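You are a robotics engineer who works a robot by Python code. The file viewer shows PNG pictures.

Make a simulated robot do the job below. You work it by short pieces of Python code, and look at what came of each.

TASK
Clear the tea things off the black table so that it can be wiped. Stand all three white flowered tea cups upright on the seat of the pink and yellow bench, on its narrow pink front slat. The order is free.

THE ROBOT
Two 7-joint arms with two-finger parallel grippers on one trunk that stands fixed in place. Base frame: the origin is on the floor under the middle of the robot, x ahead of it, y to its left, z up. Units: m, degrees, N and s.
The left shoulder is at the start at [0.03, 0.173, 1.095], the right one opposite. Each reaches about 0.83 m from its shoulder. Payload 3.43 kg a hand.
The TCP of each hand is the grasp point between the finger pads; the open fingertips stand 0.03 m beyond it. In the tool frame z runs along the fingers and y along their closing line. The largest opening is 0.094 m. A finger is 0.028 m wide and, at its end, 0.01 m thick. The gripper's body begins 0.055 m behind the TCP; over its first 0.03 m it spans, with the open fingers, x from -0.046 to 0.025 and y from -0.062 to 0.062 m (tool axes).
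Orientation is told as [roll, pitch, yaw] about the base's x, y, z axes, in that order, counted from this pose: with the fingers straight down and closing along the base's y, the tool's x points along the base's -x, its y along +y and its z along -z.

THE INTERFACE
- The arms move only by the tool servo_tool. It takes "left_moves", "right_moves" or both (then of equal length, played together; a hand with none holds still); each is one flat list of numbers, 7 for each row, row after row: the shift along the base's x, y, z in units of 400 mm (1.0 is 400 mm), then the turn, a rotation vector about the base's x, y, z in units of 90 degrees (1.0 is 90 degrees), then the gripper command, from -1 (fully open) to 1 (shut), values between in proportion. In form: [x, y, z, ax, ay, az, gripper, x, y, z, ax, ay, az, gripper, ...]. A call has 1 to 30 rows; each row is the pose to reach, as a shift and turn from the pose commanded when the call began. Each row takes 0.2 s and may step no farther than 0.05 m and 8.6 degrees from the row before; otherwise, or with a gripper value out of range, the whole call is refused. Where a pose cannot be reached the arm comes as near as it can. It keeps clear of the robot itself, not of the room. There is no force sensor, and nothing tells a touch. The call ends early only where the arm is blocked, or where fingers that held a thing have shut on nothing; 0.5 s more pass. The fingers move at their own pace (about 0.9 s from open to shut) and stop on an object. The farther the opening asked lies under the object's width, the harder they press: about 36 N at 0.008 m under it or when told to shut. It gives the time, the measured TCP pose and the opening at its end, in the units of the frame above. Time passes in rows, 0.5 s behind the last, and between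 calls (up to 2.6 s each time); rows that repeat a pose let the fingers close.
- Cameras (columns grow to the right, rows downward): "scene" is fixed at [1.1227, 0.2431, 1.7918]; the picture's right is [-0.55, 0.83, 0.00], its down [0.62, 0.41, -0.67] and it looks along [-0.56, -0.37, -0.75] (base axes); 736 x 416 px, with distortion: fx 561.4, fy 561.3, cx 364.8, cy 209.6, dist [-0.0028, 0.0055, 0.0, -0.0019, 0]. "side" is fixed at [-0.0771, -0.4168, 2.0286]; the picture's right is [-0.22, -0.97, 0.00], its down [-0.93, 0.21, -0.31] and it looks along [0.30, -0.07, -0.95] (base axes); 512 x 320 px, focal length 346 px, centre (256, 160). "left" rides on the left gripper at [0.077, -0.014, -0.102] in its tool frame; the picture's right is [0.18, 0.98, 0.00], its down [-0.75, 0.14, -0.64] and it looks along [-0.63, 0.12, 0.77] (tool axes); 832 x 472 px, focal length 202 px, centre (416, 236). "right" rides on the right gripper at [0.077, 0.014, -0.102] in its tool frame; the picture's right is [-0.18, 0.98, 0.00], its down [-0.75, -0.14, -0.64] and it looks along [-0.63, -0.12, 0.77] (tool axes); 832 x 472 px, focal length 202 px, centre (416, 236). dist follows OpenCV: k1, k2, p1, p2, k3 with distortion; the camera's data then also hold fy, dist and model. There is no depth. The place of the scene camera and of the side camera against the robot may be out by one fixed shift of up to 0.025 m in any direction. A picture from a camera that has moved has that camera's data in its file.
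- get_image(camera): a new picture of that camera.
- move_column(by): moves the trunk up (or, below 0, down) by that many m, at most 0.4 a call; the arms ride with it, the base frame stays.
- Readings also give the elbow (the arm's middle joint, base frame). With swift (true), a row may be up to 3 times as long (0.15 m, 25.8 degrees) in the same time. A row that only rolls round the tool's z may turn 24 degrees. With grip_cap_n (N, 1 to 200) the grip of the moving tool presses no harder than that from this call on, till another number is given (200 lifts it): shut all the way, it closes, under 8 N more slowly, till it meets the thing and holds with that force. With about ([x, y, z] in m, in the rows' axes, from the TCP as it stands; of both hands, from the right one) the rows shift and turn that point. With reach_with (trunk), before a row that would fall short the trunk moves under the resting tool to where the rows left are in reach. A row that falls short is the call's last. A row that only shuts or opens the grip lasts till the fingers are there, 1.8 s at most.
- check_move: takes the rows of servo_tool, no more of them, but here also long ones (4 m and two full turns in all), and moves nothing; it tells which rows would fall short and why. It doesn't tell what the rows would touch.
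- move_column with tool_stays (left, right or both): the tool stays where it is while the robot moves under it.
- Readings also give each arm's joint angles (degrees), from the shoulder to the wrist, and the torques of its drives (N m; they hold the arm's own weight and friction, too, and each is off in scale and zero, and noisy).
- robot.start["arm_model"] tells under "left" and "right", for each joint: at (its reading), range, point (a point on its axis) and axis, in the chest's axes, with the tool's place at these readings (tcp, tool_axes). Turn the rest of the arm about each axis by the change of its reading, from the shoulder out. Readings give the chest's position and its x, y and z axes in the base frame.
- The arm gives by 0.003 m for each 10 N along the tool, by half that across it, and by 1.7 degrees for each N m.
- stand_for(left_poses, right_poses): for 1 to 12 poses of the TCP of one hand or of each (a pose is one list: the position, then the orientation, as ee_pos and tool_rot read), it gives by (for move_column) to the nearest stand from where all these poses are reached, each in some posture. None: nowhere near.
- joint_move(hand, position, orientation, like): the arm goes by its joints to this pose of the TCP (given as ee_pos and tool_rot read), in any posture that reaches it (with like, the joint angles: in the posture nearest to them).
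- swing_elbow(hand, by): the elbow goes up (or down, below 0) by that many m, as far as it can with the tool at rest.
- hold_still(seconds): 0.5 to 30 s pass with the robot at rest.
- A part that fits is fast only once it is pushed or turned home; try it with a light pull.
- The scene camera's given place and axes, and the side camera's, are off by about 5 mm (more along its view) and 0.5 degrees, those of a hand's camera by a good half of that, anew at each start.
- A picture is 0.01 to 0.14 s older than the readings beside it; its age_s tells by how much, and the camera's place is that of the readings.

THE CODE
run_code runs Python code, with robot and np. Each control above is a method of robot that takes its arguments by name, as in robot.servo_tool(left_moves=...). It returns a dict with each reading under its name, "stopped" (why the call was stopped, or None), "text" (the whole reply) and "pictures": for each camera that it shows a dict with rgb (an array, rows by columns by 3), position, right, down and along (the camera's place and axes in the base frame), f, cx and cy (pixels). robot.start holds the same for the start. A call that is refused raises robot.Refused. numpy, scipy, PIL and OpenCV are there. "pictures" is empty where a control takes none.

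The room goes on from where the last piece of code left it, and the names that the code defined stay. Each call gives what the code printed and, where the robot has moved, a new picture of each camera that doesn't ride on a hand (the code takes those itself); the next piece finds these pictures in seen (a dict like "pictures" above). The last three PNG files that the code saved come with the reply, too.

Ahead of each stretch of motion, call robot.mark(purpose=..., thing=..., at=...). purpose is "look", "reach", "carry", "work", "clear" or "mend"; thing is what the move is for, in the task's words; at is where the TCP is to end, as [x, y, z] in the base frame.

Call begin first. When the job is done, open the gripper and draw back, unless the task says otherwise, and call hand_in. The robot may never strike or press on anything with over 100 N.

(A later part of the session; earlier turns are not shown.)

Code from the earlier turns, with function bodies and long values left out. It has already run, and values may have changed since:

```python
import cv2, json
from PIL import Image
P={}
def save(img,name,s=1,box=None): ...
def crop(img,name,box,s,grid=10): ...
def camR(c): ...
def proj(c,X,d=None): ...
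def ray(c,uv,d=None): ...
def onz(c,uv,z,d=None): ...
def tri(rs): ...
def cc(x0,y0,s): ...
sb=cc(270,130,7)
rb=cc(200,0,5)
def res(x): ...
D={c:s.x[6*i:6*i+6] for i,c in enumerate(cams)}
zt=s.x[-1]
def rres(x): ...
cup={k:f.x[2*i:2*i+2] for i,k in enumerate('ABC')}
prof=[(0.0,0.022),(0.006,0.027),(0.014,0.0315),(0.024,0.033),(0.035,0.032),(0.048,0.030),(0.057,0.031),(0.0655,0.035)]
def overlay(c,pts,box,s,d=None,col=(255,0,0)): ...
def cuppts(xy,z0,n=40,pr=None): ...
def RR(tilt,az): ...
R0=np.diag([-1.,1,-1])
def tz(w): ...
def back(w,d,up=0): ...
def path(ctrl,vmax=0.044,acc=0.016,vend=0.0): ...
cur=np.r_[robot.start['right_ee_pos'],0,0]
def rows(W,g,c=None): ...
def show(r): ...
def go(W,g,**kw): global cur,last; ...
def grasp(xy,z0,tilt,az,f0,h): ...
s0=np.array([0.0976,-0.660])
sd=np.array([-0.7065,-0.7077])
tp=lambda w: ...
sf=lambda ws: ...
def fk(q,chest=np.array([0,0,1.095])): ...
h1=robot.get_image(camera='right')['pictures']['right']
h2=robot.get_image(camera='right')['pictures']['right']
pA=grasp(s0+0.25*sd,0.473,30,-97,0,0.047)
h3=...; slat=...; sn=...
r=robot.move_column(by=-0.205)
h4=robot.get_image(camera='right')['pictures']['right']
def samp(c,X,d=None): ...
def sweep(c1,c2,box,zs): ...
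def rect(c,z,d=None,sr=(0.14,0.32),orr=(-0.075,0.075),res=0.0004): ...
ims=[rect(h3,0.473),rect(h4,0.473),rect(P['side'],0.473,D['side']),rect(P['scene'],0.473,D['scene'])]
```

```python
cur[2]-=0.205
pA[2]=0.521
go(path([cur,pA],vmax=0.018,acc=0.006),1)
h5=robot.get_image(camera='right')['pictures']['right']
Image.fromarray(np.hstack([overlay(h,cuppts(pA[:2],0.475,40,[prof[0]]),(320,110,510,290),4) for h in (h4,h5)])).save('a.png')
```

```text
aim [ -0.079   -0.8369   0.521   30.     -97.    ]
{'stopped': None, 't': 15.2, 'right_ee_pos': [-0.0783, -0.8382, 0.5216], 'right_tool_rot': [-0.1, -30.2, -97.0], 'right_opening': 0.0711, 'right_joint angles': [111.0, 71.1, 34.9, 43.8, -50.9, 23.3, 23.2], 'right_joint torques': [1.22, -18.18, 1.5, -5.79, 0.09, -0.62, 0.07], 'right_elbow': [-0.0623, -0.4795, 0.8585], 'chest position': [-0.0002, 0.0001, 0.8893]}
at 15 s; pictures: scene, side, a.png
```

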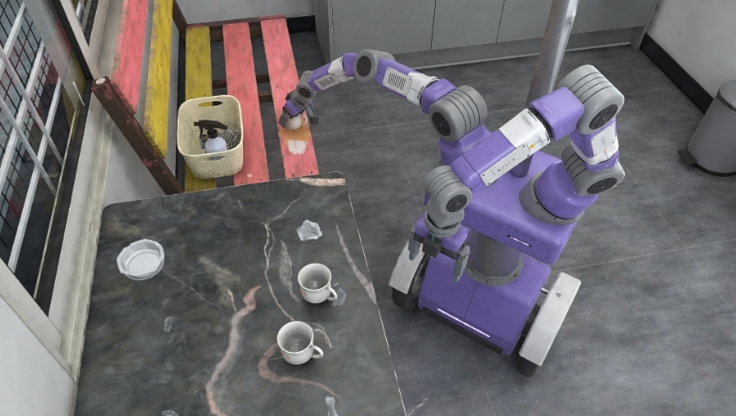

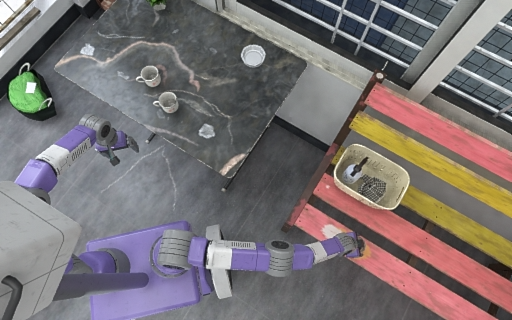

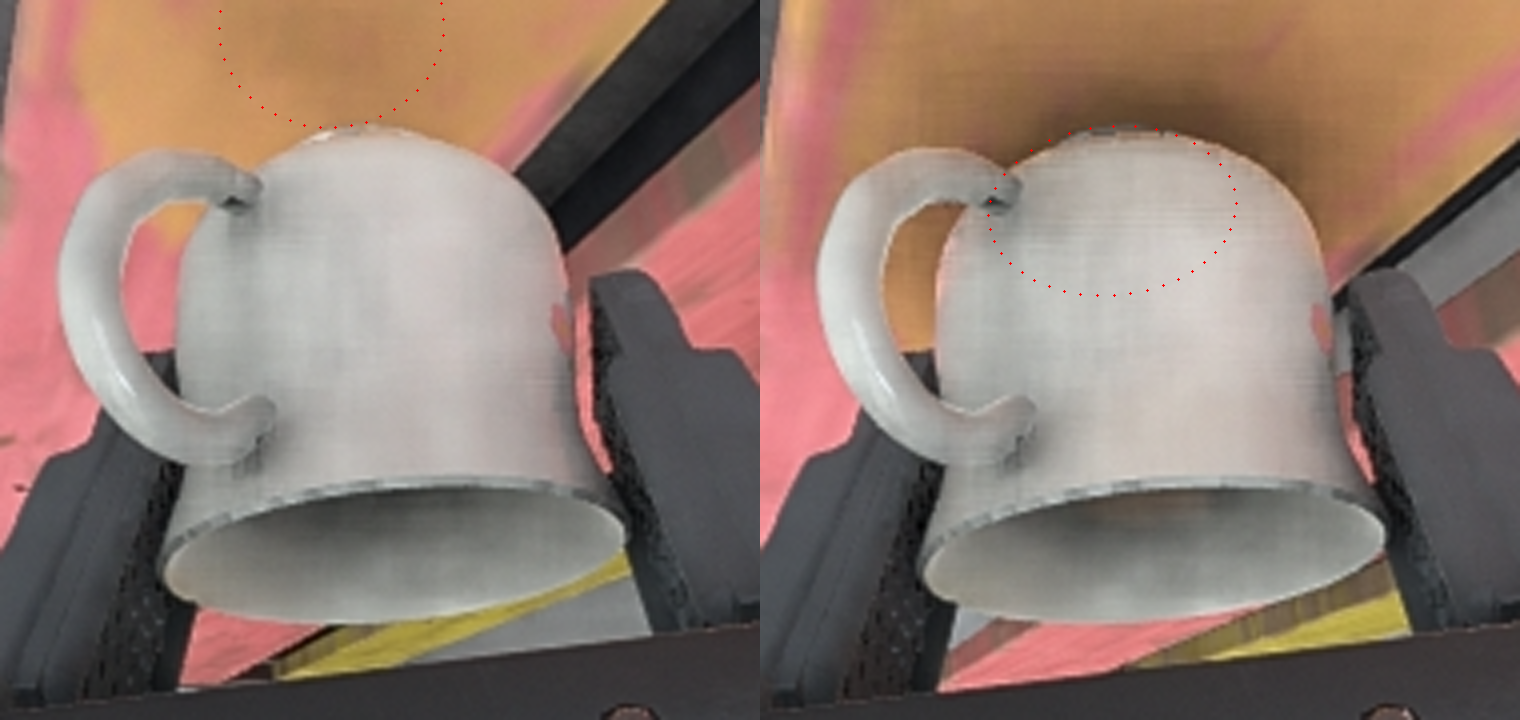

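```python
for z in np.arange(0.469,0.480,0.001):
    a,b=[rect(c,z,sr=(0.185,0.222),orr=(0.01,0.05)) for c in (h4,h5)]
    fa,fb=[(x[...,1]-x[...,2])/x[...,0] for x in (a,b)]
    e=[]
    for c in (h4,h5):
        x=rect(c,z,sr=(0.205,0.225))[...,0].mean(0); g_=np.gradient(x); e+=[-0.075+0.0004*np.argmax(g_[:100]),-0.075+0.0004*np.argmin(g_)]
    print(round(z,3),np.corrcoef(fa.ravel(),fb.ravel())[0,1].round(4),np.array(e))
Image.fromarray(np.hstack([rect(h4,0.474),rect(h5,0.474)]).astype(np.uint8)).save('a.png')
```

```text
0.469 0.9943 [-0.055   0.061  -0.0566  0.0602]
0.47 0.9891 [-0.055   0.0598 -0.0566  0.0594]
0.471 0.9804 [-0.055   0.059  -0.057   0.0582]
0.472 0.968 [-0.055   0.0582 -0.057   0.057 ]
0.473 0.9517 [-0.055   0.0574 -0.057   0.0558]
0.474 0.9315 [-0.055   0.0566 -0.057   0.0546]
0.475 0.9076 [-0.0554  0.0558 -0.057   0.0534]
0.476 0.8808 [-0.0554  0.055  -0.057   0.0522]
0.477 0.852 [-0.0554  0.0542 -0.057   0.051 ]
0.478 0.8215 [-0.0554  0.0534 -0.057   0.0498]
0.479 0.7892 [-0.0554  0.0526 -0.057   0.049 ]
0.48 0.7437 [-0.0554  0.0518 -0.057   0.0478]
at 15 s; pictures: a.png
```

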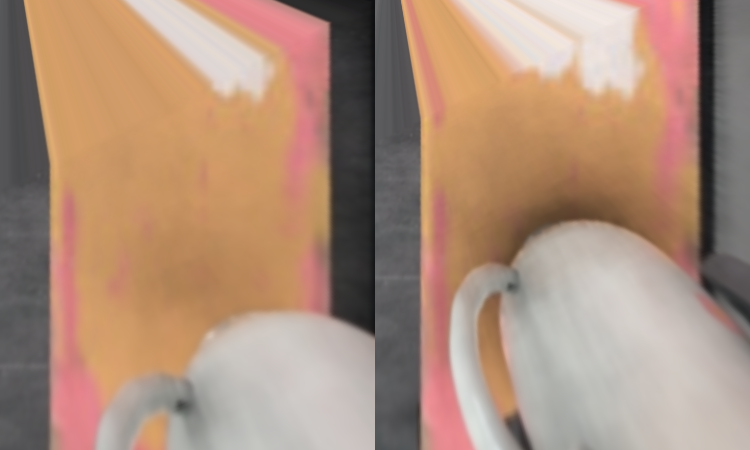

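```python
import itertools
def boxp(x,y,z,n=5): return np.array(list(itertools.product(np.linspace(*x,n),np.linspace(*y,n),np.linspace(*z,n))))
def hand(w,op=0.094):
    h=op/2
    pts=np.vstack([boxp((-.014,.014),(s*h,s*(h+.011)),(0.0,.03)) for s in(1,-1)]+[boxp((-.014,.014),(s*h,s*(h+.016)),(-.055,0.005)) for s in(1,-1)]+[boxp((-.046,.025),(-.064,.064),(-.11,-.055),9),boxp((.065,.108),(0,.034),(-.135,-.092)),boxp((-.04,.04),(-.045,.045),(-.25,-.11))])
    return RR(w[3],w[4]).apply(pts@R0)+w[:3]
tc=np.array([0.2511,-0.3768]); tu=np.array([0.712,0.702]); tv=np.array([0.702,-0.712])
def dtable(X):
    a=(X[:,:2]-tc)@tu; b=(X[:,:2]-tc)@tv
    return np.linalg.norm(np.c_[np.maximum(-a,0),np.maximum(-b,0),np.maximum(X[:,2]-zt,0)],axis=1).min()
def dcup(X,xy,z0,ha):
    d=np.hypot(np.maximum(np.linalg.norm(X[:,:2]-xy,axis=1)-0.035,0),np.maximum(X[:,2]-z0-0.066,0)).min()
    u=np.array([np.cos(np.radians(ha)),np.sin(np.radians(ha))])
    hp=np.array([[*(xy+u*(0.036+0.021*np.cos(t))),z0+0.037+0.018*np.sin(t)] for t in np.linspace(-1.6,1.6,15)])
    return min(d,np.linalg.norm(X[:,None]-hp,axis=2).min()-0.004)
def clear(W,cups):
    W=np.vstack([cur,W]); Wd=np.array([a+(b-a)*t for a,b in zip(W[:-1],W[1:]) for t in (0,.25,.5,.75,1)])
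    Hs=[hand(w) for w in Wd]
    print('table',round(min(dtable(h) for h in Hs),4),{k:round(min(dcup(h,*v) for h in Hs),4) for k,v in cups.items()})
cups={'A':(pA[:2],0.475,106),'B':(cup['B'],zt,84),'C':(cup['C'],zt,96)}
gB=grasp(cup['B'],zt,30,45,0,0.047); preB=back(gB,0.08)
W=path([cur,back(cur,0.13,0.01),[0.10,-0.68,0.87,30,-65],[0.40,-0.45,0.97,30,0],back(gB,0.14),preB],vmax=0.049,acc=0.02)
print(len(W)); print(W); clear(np.vstack([W,gB]),cups)
print(robot.check_move(right_moves=rows(np.vstack([W,gB]),-1))['text'])
```

```text
25
[[ -0.0781  -0.8311   0.5322  30.     -96.9664]
 [ -0.0744  -0.8164   0.5607  30.     -96.5744]
 [ -0.0649  -0.7955   0.6025  30.     -95.1837]
 [ -0.0504  -0.7754   0.6445  30.     -92.7737]
 [ -0.0313  -0.7568   0.6853  30.     -89.4169]
 [ -0.0082  -0.7396   0.7247  30.     -85.1971]
 [  0.0186  -0.7239   0.7623  30.     -80.2133]
 [  0.0485  -0.7066   0.7967  30.     -74.4801]
 [  0.0808  -0.6864   0.8271  30.     -68.0694]
 [  0.1149  -0.6636   0.8534  30.     -61.1165]
 [  0.1504  -0.6388   0.8758  30.     -53.7467]
 [  0.1868  -0.6125   0.8948  30.     -46.0649]
 [  0.2238  -0.5849   0.9106  30.     -38.1536]
 [  0.2612  -0.5564   0.9237  30.     -30.0749]
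 [  0.2983  -0.5268   0.9349  30.     -21.8568]
 [  0.3349  -0.4961   0.9443  30.     -13.5008]
 [  0.3704  -0.4645   0.9513  30.      -5.1115]
 [  0.4043  -0.432    0.9556  30.       3.2778]
 [  0.4365  -0.3984   0.9566  30.      11.667 ]
 [  0.4664  -0.3635   0.9535  30.      20.0563]
 [  0.4948  -0.327    0.9459  30.      28.4456]
 [  0.5238  -0.2901   0.933   30.      36.3979]
 [  0.5506  -0.2571   0.9122  30.      42.5474]
 [  0.5659  -0.2396   0.8913  30.      44.7934]
 [  0.5704  -0.2349   0.8816  30.      45.    ]]
table 0.014 {'A': np.float64(0.0097), 'B': np.float64(0.012), 'C': np.float64(0.0686)}
every row is in reach
at 15 s; pictures: scene, side
```

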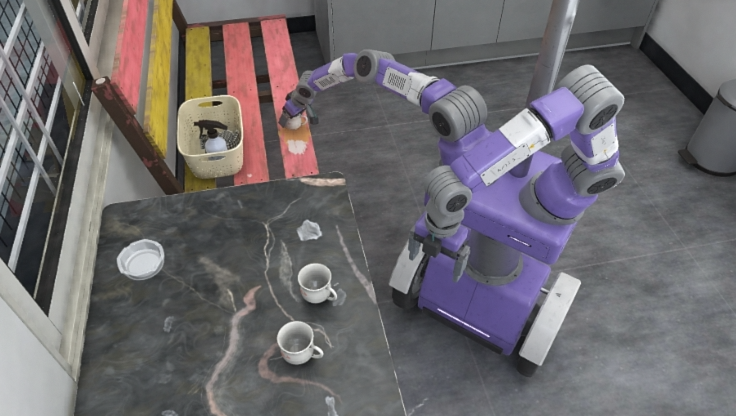

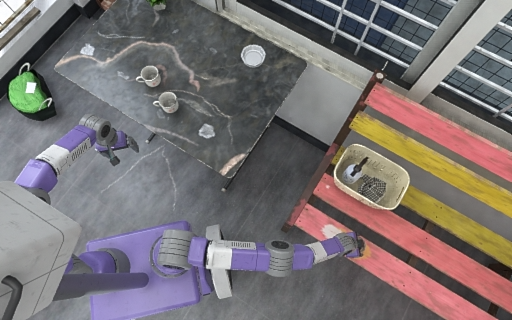

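```python
out=back(cur,0.085)
robot.mark(purpose='clear',thing='first white flowered tea cup',at=[float(x) for x in out[:3]])
go(np.vstack([cur,path([cur,out],vmax=0.04,acc=0.018,vend=0.025)]),-1)
h6=robot.get_image(camera='right')['pictures']['right']
Image.fromarray(overlay(h6,np.vstack([slat,cuppts(pA[:2],0.475,60,[prof[-1],prof[0]])]),(260,40,600,300),3)).save('a.png')
W=path([cur,[0.02,-0.72,0.85,30,-78],[0.38,-0.50,0.93,30,-8],back(gB,0.125),preB],vmax=0.048,acc=0.02)
clear(W,cups); c=robot.check_move(right_moves=rows(np.vstack([W,gB]),-1))['text']; print(len(W),c)
if 'every row' in c and not last['stopped']:
    robot.mark(purpose='reach',thing='second white flowered tea cup',at=[float(x) for x in gB[:3]])
    go(W,-1)
    h7=robot.get_image(camera='right')['pictures']['right']
    rimp=np.concatenate([cuppts(cup[k],zt-0.001,60,[prof[-1],prof[0]]) for k in 'BC'])
    Image.fromarray(overlay(h7,rimp,(260,60,600,320),4)).save('b.png')
```

```text
aim [ -0.0738  -0.7947   0.5946  30.     -97.    ]
{'stopped': None, 't': 17.3, 'right_ee_pos': [-0.0749, -0.7944, 0.5954], 'right_tool_rot': [-0.1, -30.2, -97.0], 'right_opening': 0.0939, 'right_joint angles': [113.9, 50.1, 25.0, 73.3, -51.2, 13.0, 37.2], 'right_joint torques': [1.48, -17.67, 1.54, -6.02, 0.14, -0.54, 0.04], 'right_elbow': [-0.0663, -0.4709, 0.9749], 'chest position': [-0.0002, 0.0002, 0.8892]}
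table 0.0833 {'A': np.float64(0.0332), 'B': np.float64(0.0298), 'C': np.float64(0.1131)}
24 every row is in reach
aim [ 0.5704 -0.2349  0.8816 30.     45.    ]
{'stopped': None, 't': 22.5, 'right_ee_pos': [0.5694, -0.2361, 0.8816], 'right_tool_rot': [0.1, -29.8, 44.7], 'right_opening': 0.0939, 'right_joint angles': [41.9, 36.6, 53.4, 81.8, -32.9, 55.7, -33.9], 'right_joint torques': [-4.38, -14.73, 5.25, -4.62, 0.48, -0.73, 0.05], 'right_elbow': [0.2041, -0.3691, 1.0791], 'chest position': [-0.0002, 0.0002, 0.8889]}
at 23 s; pictures: scene, side, a.png, b.png
```

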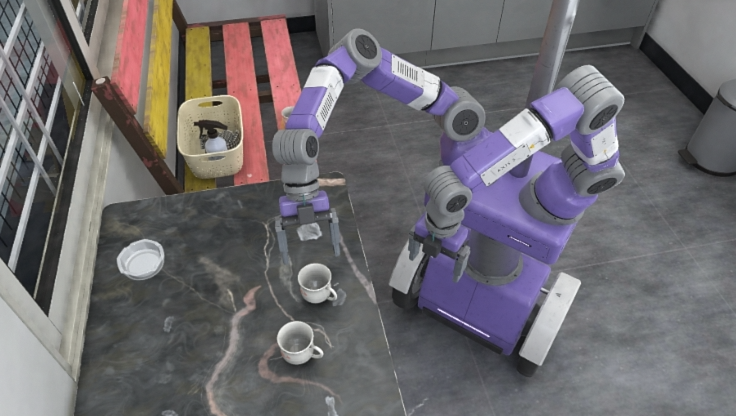

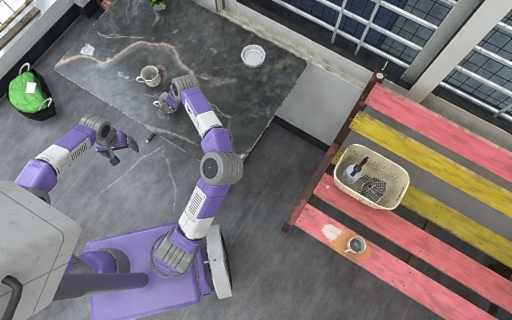

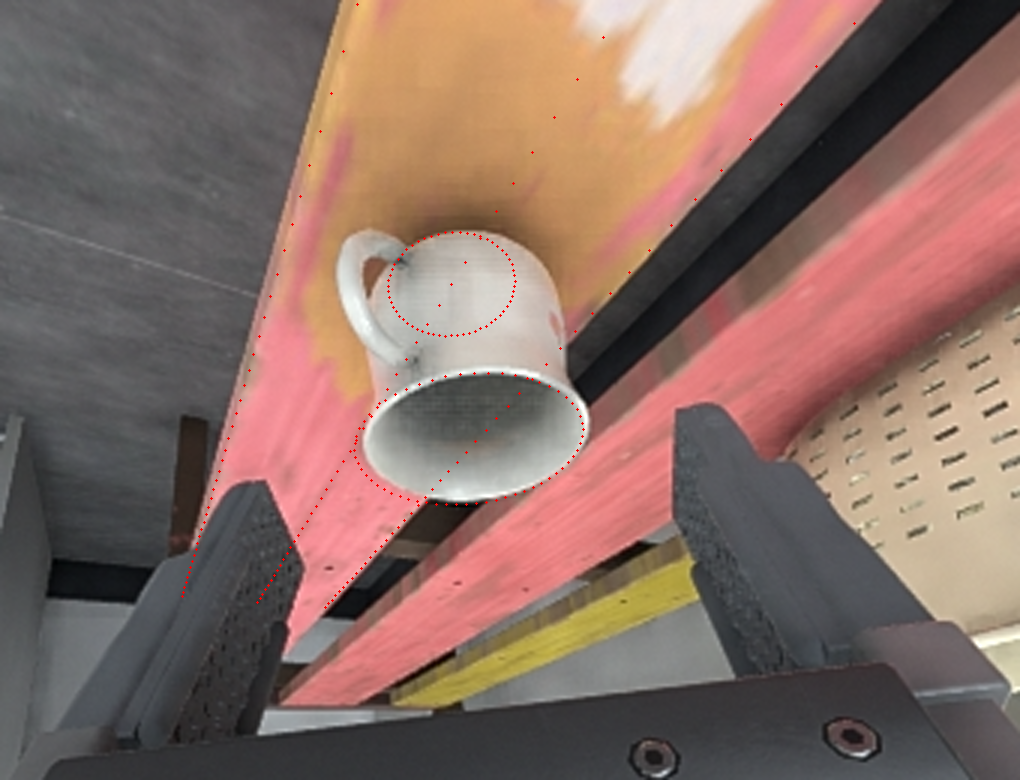

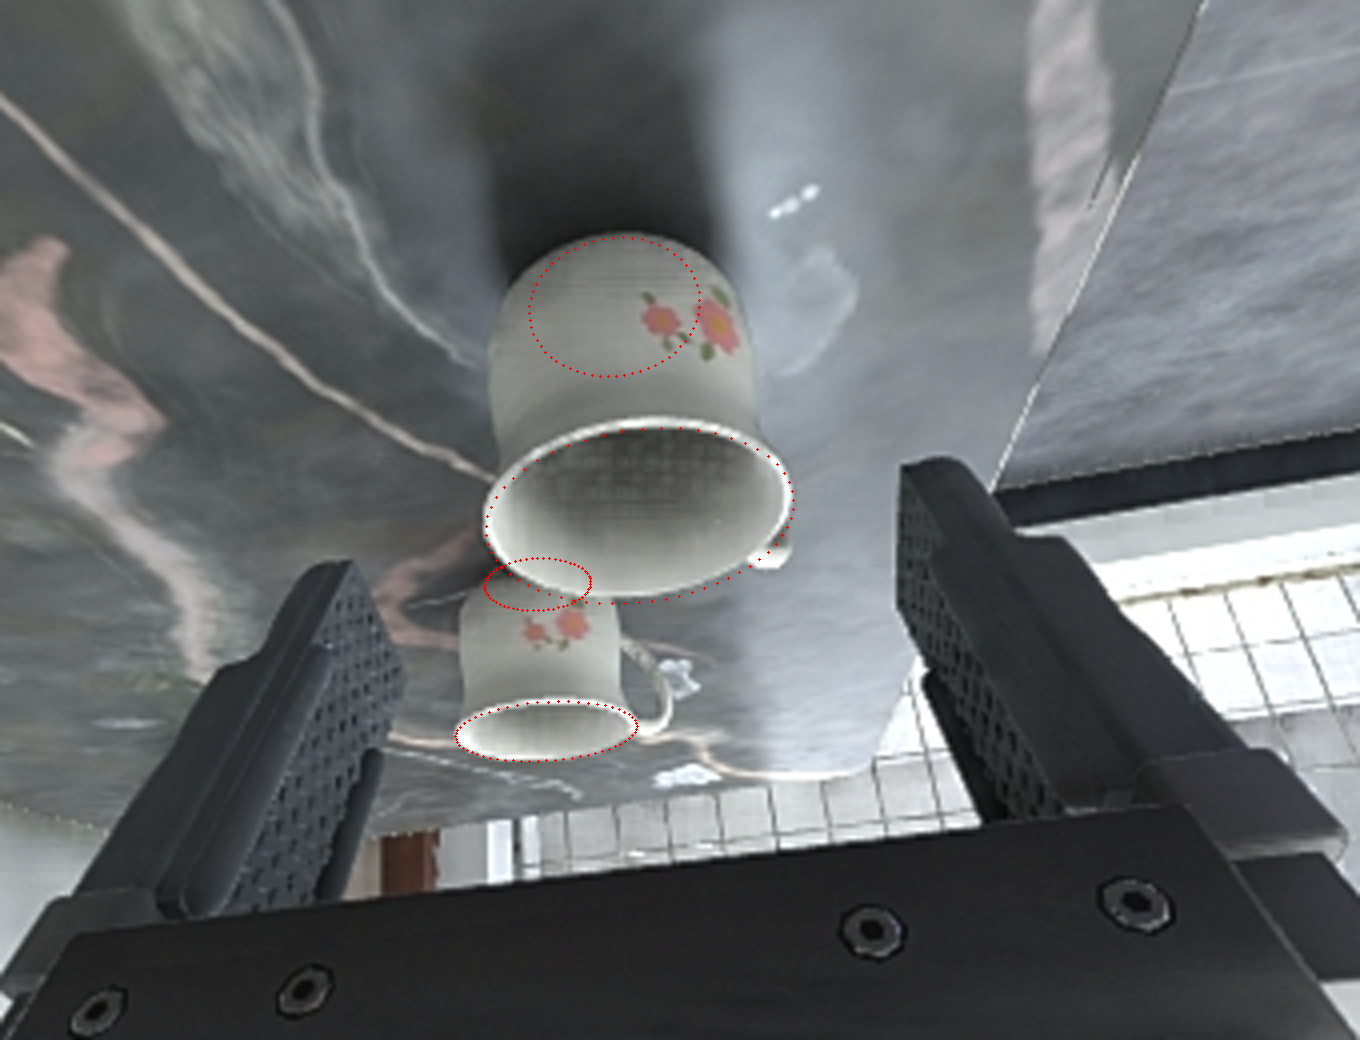

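```python
W=path([cur,gB],vmax=0.03,acc=0.012)
W=np.vstack([W,W[-1]]); g=[-1]*(len(W)-1)+[1]
go(W,g,grip_cap_n=16)
h8=robot.get_image(camera='right')['pictures']['right']
Image.fromarray(overlay(h8,rimp,(260,80,600,340),3)).save('a.png')
pB=grasp(s0+0.15*sd,0.474,30,-100,0,0.047)
Wc=path([cur,cur+[-0.005,-0.01,0.075,0,0],[0.36,-0.52,0.89,30,-25],[0.03,-0.75,0.85,30,-90],back(pB,0,0.14),back(pB,0,0.03)],vmax=0.046,acc=0.016)
print(len(Wc)); print(Wc); clear(np.vstack([Wc,pB]),{'A':cups['A'],'C':cups['C']})
print([round(dtable(cuppts(w[:2],w[2]-0.048)),3) for w in Wc])
print(min(dcup(cuppts(w[:2],w[2]-0.048),*cups['A']) for w in np.vstack([Wc,pB])))
print(robot.check_move(right_moves=rows(np.vstack([Wc,pB]),1))['text'])
```

```text
aim [ 0.5987 -0.2066  0.8123 30.     45.    ]
{'stopped': None, 't': 26.4, 'right_ee_pos': [0.5991, -0.209, 0.8126], 'right_tool_rot': [0.1, -29.9, 45.2], 'right_opening': 0.0705, 'right_joint angles': [36.5, 45.5, 48.6, 80.8, -39.6, 49.0, -30.6], 'right_joint torques': [-5.21, -15.38, 5.35, -4.53, 0.33, -0.62, 0.09], 'right_elbow': [0.2437, -0.3606, 1.0433], 'chest position': [-0.0002, 0.0002, 0.8889]}
27
[[   0.5976   -0.2085    0.8217   30.       44.8546]
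 [   0.5904   -0.2189    0.8432   30.       43.1144]
 [   0.5706   -0.2456    0.8657   30.       37.6254]
 [   0.5444   -0.2802    0.8789   30.       30.0444]
 [   0.5179   -0.3149    0.8854   30.       22.2235]
 [   0.4916   -0.3492    0.8882   30.       14.4026]
 [   0.4653   -0.383     0.8887   30.        6.5817]
 [   0.4379   -0.4163    0.8885   30.       -1.2392]
 [   0.4089   -0.449     0.8878   30.       -9.0601]
 [   0.3785   -0.4809    0.8865   30.      -16.881 ]
 [   0.3466   -0.5121    0.8846   30.      -24.7019]
 [   0.3131   -0.5426    0.8821   30.      -32.5132]
 [   0.2785   -0.5719    0.879    30.      -40.2192]
 [   0.243    -0.6       0.8755   30.      -47.7897]
 [   0.2065   -0.6269    0.8714   30.      -55.219 ]
 [   0.1695   -0.6528    0.8663   30.      -62.5382]
 [   0.1326   -0.6782    0.8584   30.      -69.8364]
 [   0.0965   -0.703     0.8465   30.      -77.0622]
 [   0.0619   -0.7263    0.8284   30.      -84.051 ]
 [   0.0317   -0.746     0.801    30.      -90.3104]
 [   0.0123   -0.7574    0.762    30.      -94.6187]
 [   0.004    -0.761     0.7174   30.      -96.7848]
 [  -0.002    -0.7635    0.6724   30.      -98.3447]
 [  -0.006    -0.7651    0.6272   30.      -99.3692]
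 [  -0.0079   -0.7659    0.5865   30.      -99.8667]
 [  -0.0083   -0.7661    0.561    30.      -99.9896]
 [  -0.0084   -0.7662    0.551    30.     -100.    ]]
table 0.014 {'A': np.float64(0.0195), 'C': np.float64(0.0686)}
[np.float64(0.008), np.float64(0.03), np.float64(0.052), np.float64(0.066), np.float64(0.072), np.float64(0.075), np.float64(0.075), np.float64(0.075), np.float64(0.074), np.float64(0.073), np.float64(0.071), np.float64(0.085), np.float64(0.115), np.float64(0.152), np.float64(0.19), np.float64(0.23), np.float64(0.271), np.float64(0.311), np.float64(0.349), np.float64(0.383), np.float64(0.402), np.float64(0.411), np.float64(0.417), np.float64(0.421), np.float64(0.423), np.float64(0.423), np.float64(0.423)]
0.029999096380810483
every row is in reach
at 26 s; pictures: scene, side, a.png
```

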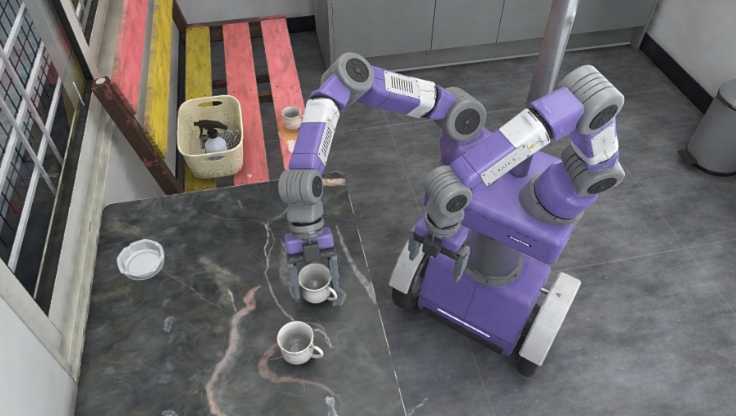

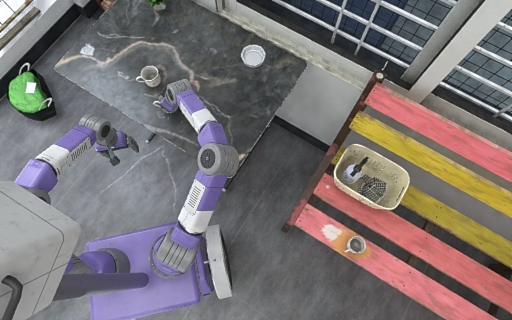

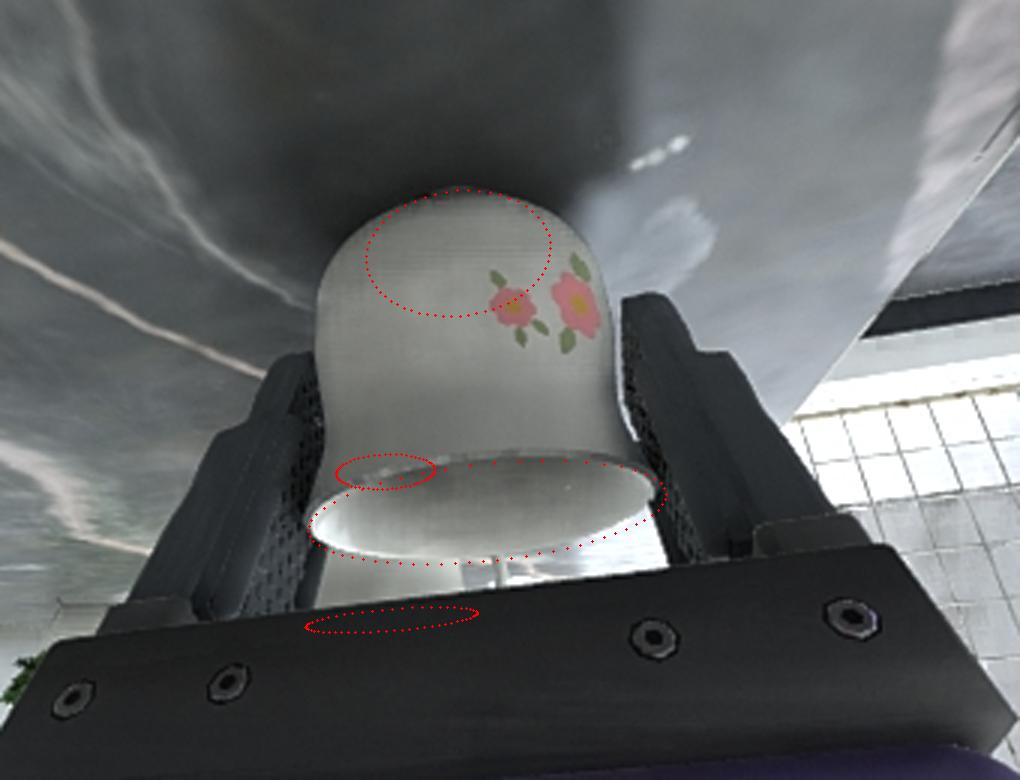

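```python
robot.mark(purpose='carry',thing='second white flowered tea cup',at=[float(x) for x in pB[:3]])
go(Wc,1)
h9=robot.get_image(camera='right')['pictures']['right']
Image.fromarray(overlay(h9,np.vstack([slat,cuppts(pB[:2],0.475,40,[prof[0]]),cuppts(cur[:2],cur[2]-0.048,60,[prof[-1],prof[0]])]),(220,20,640,340),3)).save('a.png')
```

```text
aim [  -0.0084   -0.7662    0.551    30.     -100.    ]
{'stopped': None, 't': 32.2, 'right_ee_pos': [-0.0081, -0.768, 0.5518], 'right_tool_rot': [0.0, -29.7, -99.8], 'right_opening': 0.0704, 'right_joint angles': [88.8, 49.7, -5.6, 80.5, -16.6, 0.6, 26.7], 'right_joint torques': [0.34, -18.5, -0.78, -5.28, 0.11, -0.89, 0.08], 'right_elbow': [0.0335, -0.4889, 0.9682], 'chest position': [-0.0002, 0.0001, 0.8895]}
at 32 s; pictures: scene, side, a.png
```

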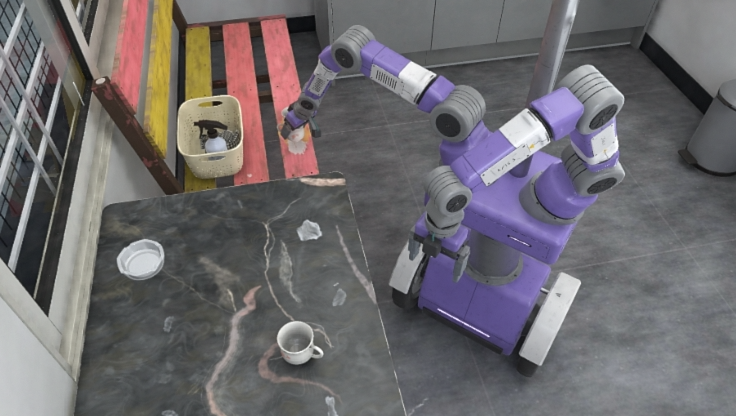

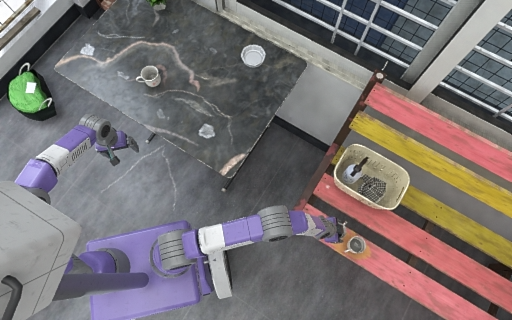

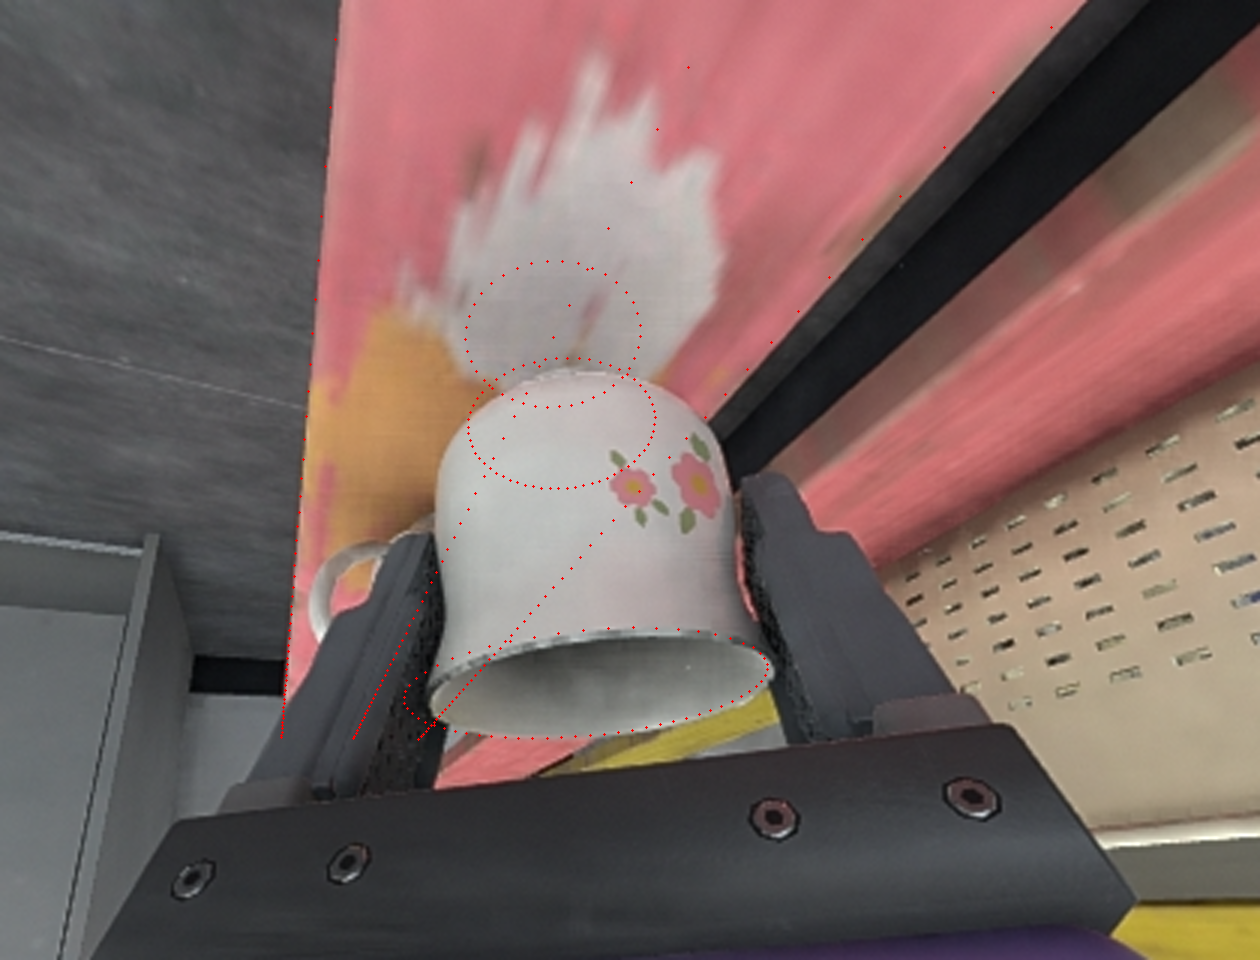

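```python
pB[:3]+=[-0.0012,0.0018,-0.0005]
go(path([cur,pB],vmax=0.016,acc=0.006),1)
h10=robot.get_image(camera='right')['pictures']['right']
Image.fromarray(np.hstack([overlay(h,slat,(300,90,530,290),3) for h in (h9,h10)])).save('a.png')
cups['B']=(pB[:2],0.475,-61)
for tilt,az,f0,h in [(50,53,-.010,.040),(50,50,-.010,.040),(50,52,-.012,.042),(52,52,-.012,.040),(50,55,-.012,.040),(50,50,0,.056),(50,48,-.003,.058),(45,45,0,.055),(50,45,0,.056)]:
    w=grasp(cup['C'],zt,tilt,az,f0,h); Hh=hand(w,0.066 if f0<-0.005 else 0.071)
    u=np.array([np.cos(np.radians(96)),np.sin(np.radians(96))])
    hp=np.array([[*(cup['C']+u*(0.036+0.021*np.cos(t))),zt+0.037+0.018*np.sin(t)] for t in np.linspace(-1.6,1.6,25)])
    print(tilt,az,f0,h,'reach',np.linalg.norm(back(w,0.205)[:3]-[0.03,-0.173,0.889]).round(3),'handle',(np.linalg.norm(Hh[:,None]-hp,axis=2).min()-0.004).round(4),'table',dtable(Hh).round(4))
```

```text
aim [  -0.0096   -0.7644    0.5205   30.     -100.    ]
{'stopped': None, 't': 33.4, 'right_ee_pos': [-0.0101, -0.7656, 0.5227], 'right_tool_rot': [0.0, -29.7, -99.8], 'right_opening': 0.0704, 'right_joint angles': [88.7, 54.2, -6.2, 77.5, -16.1, -1.0, 26.8], 'right_joint torques': [0.18, -16.66, -0.78, -4.88, 0.1, -0.7, 0.05], 'right_elbow': [0.0322, -0.4911, 0.9444], 'chest position': [-0.0002, 0.0003, 0.8895]}
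50 53 -0.01 0.04 reach 0.613 handle 0.0101 table 0.01
50 50 -0.01 0.04 reach 0.605 handle 0.0085 table 0.01
50 52 -0.012 0.042 reach 0.61 handle 0.0119 table 0.012
52 52 -0.012 0.04 reach 0.607 handle 0.011 table 0.0105
50 55 -0.012 0.04 reach 0.617 handle 0.0125 table 0.01
50 50 0 0.056 reach 0.612 handle 0.0001 table 0.026
50 48 -0.003 0.058 reach 0.606 handle 0.0 table 0.028
45 45 0 0.055 reach 0.609 handle -0.0002 table 0.0239
50 45 0 0.056 reach 0.6 handle -0.0027 table 0.026
at 33 s; pictures: scene, side, a.png
```

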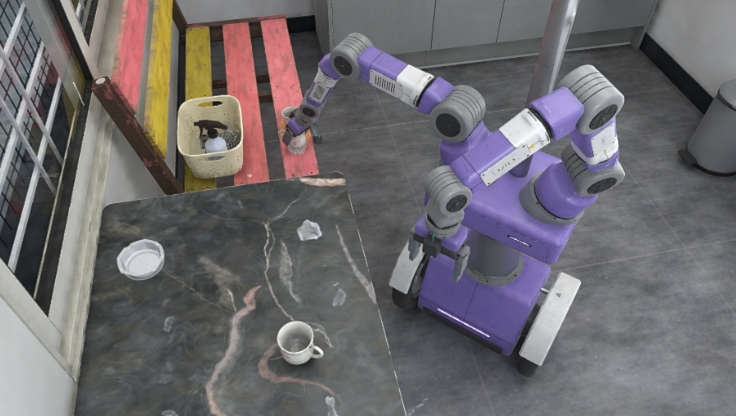

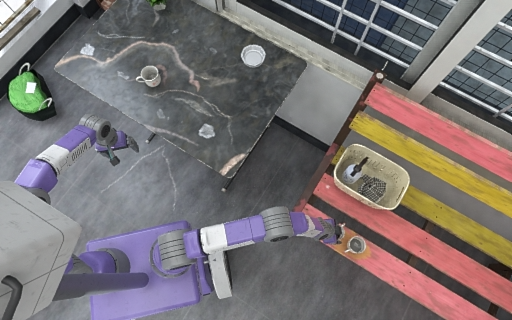

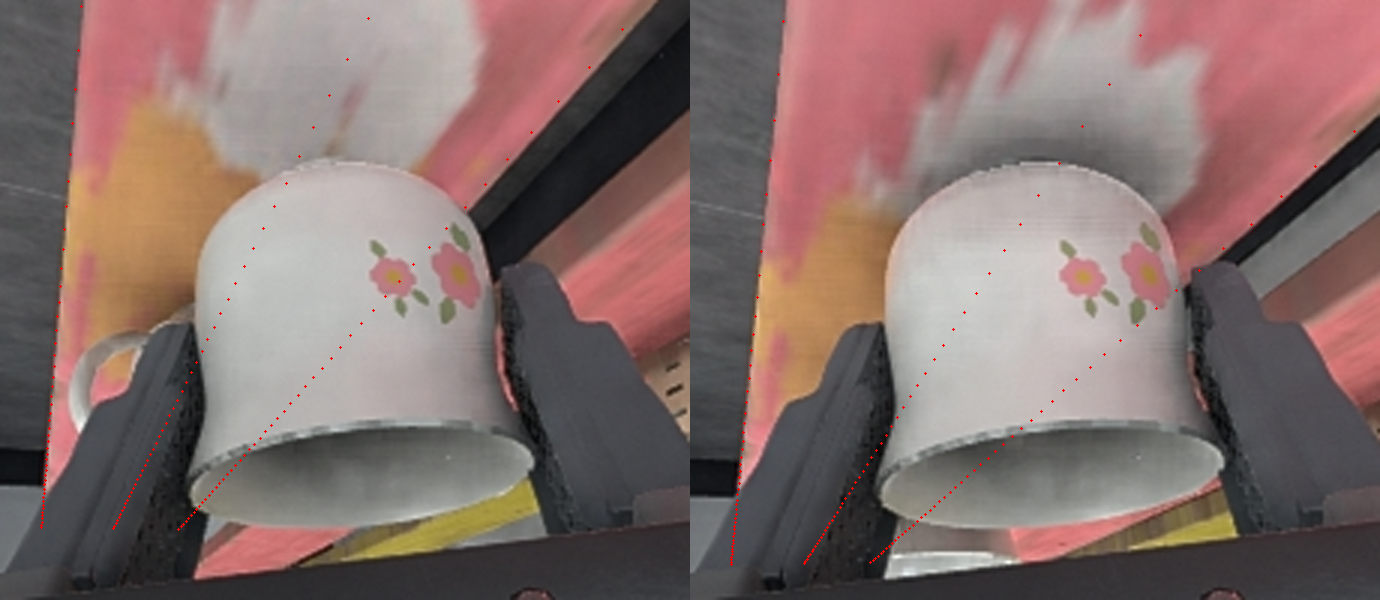

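```python
k9=cc(220,20,3)
L=[(480,410),(452,445),(440,485),(437,520),(440,560),(445,610),(441,660),(428,700)]
Rr=[(690,405),(720,445),(733,490),(736,530),(742,580),(757,630),(774,670)]
ax=np.array([-0.0065,-0.769]); 
for side in (L,Rr):
    for q in side:
        p,v=ray(h9,k9(*q)); t=(ax-p[:2])@v[:2]/(v[:2]@v[:2]); X_=p+t*v
        print(round(X_[2]-(0.5518-0.0485),4),round(np.linalg.norm(X_[:2]-ax),4),end=' | ')
    print()
# height of the bench's side rail
for a,b in [((240,480),(582,287)),((398,172),(440,728))]:
    print(tri([ray(P['side'],sb(*a),D['side']),ray(P['right'],rb(*b),D['right'])]))
gC=grasp(cup['C'],zt,50,50,-0.011,0.039); preC=back(gC,0.075,0.005)
out=back(cur,0.085)
W1=np.vstack([cur,path([cur,out],vmax=0.04,acc=0.018,vend=0.025)])
W2=path([out,[0.06,-0.68,0.85,33,-80],[0.42,-0.50,0.91,42,-5],back(gC,0.12,0.005),preC],vmax=0.048,acc=0.02)
clear(np.vstack([W1,W2,gC]),cups); print(len(W2),[round(dtable(hand(w)),3) for w in W2])
print(robot.check_move(right_moves=rows(np.vstack([out,W2,gC,back(gC,0.04,0.03)]),-1))['text'])
```

```text
-0.0079 0.0221 | 0.0039 0.0288 | 0.0155 0.0315 | 0.0246 0.0321 | 0.0342 0.0315 | 0.0456 0.0306 | 0.0564 0.0315 | 0.0647 0.0339 | 
-0.0005 0.0281 | 0.0134 0.0328 | 0.0255 0.0335 | 0.0348 0.0325 | 0.046 0.0317 | 0.0572 0.0326 | 0.0658 0.0341 | 
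[ 0.1701 -0.6836  0.4706]
[ 0.3307 -0.822   0.5499]
table 0.009 {'A': np.float64(0.0188), 'B': np.float64(0.012), 'C': np.float64(0.012)}
24 [np.float64(0.266), np.float64(0.262), np.float64(0.251), np.float64(0.238), np.float64(0.229), np.float64(0.222), np.float64(0.212), np.float64(0.193), np.float64(0.16), np.float64(0.13), np.float64(0.106), np.float64(0.095), np.float64(0.098), np.float64(0.102), np.float64(0.104), np.float64(0.105), np.float64(0.104), np.float64(0.103), np.float64(0.099), np.float64(0.095), np.float64(0.089), np.float64(0.079), np.float64(0.068), np.float64(0.062)]
every row is in reach
at 33 s; pictures: scene, side
```

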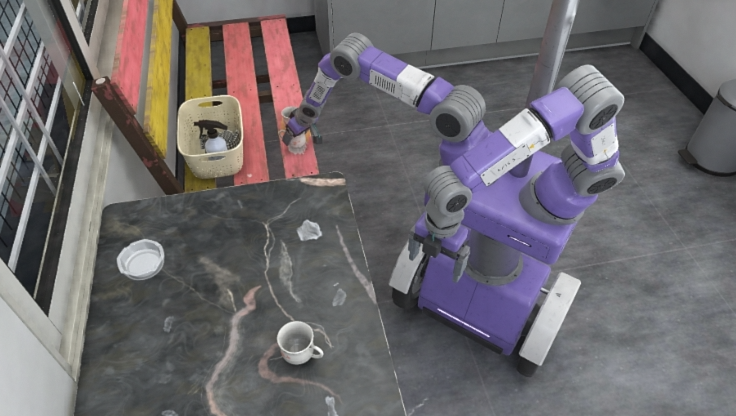

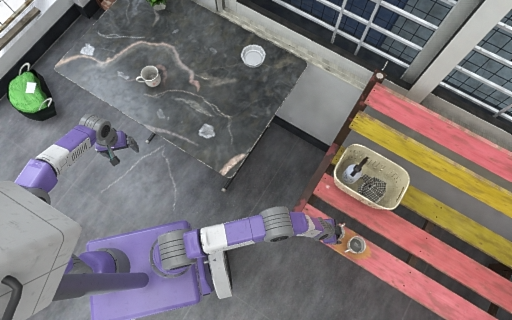

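```python
gC=grasp(cup['C'],zt,50,50,-0.011,0.0405); preC=back(gC,0.075,0.005)
robot.mark(purpose='clear',thing='second white flowered tea cup',at=[float(x) for x in out[:3]])
go(W1,-1)
h11=robot.get_image(camera='right')['pictures']['right']
Image.fromarray(overlay(h11,slat,(260,40,600,300),3)).save('a.png')
W2=path([cur,[0.06,-0.68,0.85,33,-80],[0.42,-0.50,0.91,42,-5],back(gC,0.12,0.005),preC],vmax=0.048,acc=0.02)
c=robot.check_move(right_moves=rows(np.vstack([W2,gC]),-1))['text']; print(c)
if 'every row' in c and not last['stopped']:
    robot.mark(purpose='reach',thing='third white flowered tea cup',at=[float(x) for x in gC[:3]])
    go(W2,-1)
    h12=robot.get_image(camera='right')['pictures']['right']
    rimp=cuppts(cup['C'],zt-0.001,60,[prof[-1],prof[0]])
    Image.fromarray(overlay(h12,rimp,(260,60,600,320),4)).save('b.png')
```

```text
aim [  -0.0022   -0.7225    0.5941   30.     -100.    ]
{'stopped': None, 't': 35.3, 'right_ee_pos': [-0.002, -0.7248, 0.5951], 'right_tool_rot': [0.1, -30.0, -100.0], 'right_opening': 0.0937, 'right_joint angles': [83.9, 38.8, -10.8, 97.0, -14.5, -5.1, 26.7], 'right_joint torques': [0.37, -15.72, -1.16, -5.19, 0.05, -0.57, 0.03], 'right_elbow': [0.0489, -0.4678, 1.0248], 'chest position': [-0.0002, 0.0001, 0.8895]}
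every row is in reach
aim [ 0.6869 -0.2063  0.859  50.     50.    ]
{'stopped': None, 't': 40.7, 'right_ee_pos': [0.6873, -0.2062, 0.858], 'right_tool_rot': [0.0, -49.9, 50.0], 'right_opening': 0.0937, 'right_joint angles': [29.3, 55.8, 44.2, 53.4, -14.2, 51.2, -59.5], 'right_joint torques': [-6.41, -16.96, 4.83, -4.47, 0.68, -0.65, 0.12], 'right_elbow': [0.2863, -0.3369, 1.0005], 'chest position': [-0.0001, 0.0002, 0.8898]}
at 41 s; pictures: scene, side, a.png, b.png
```

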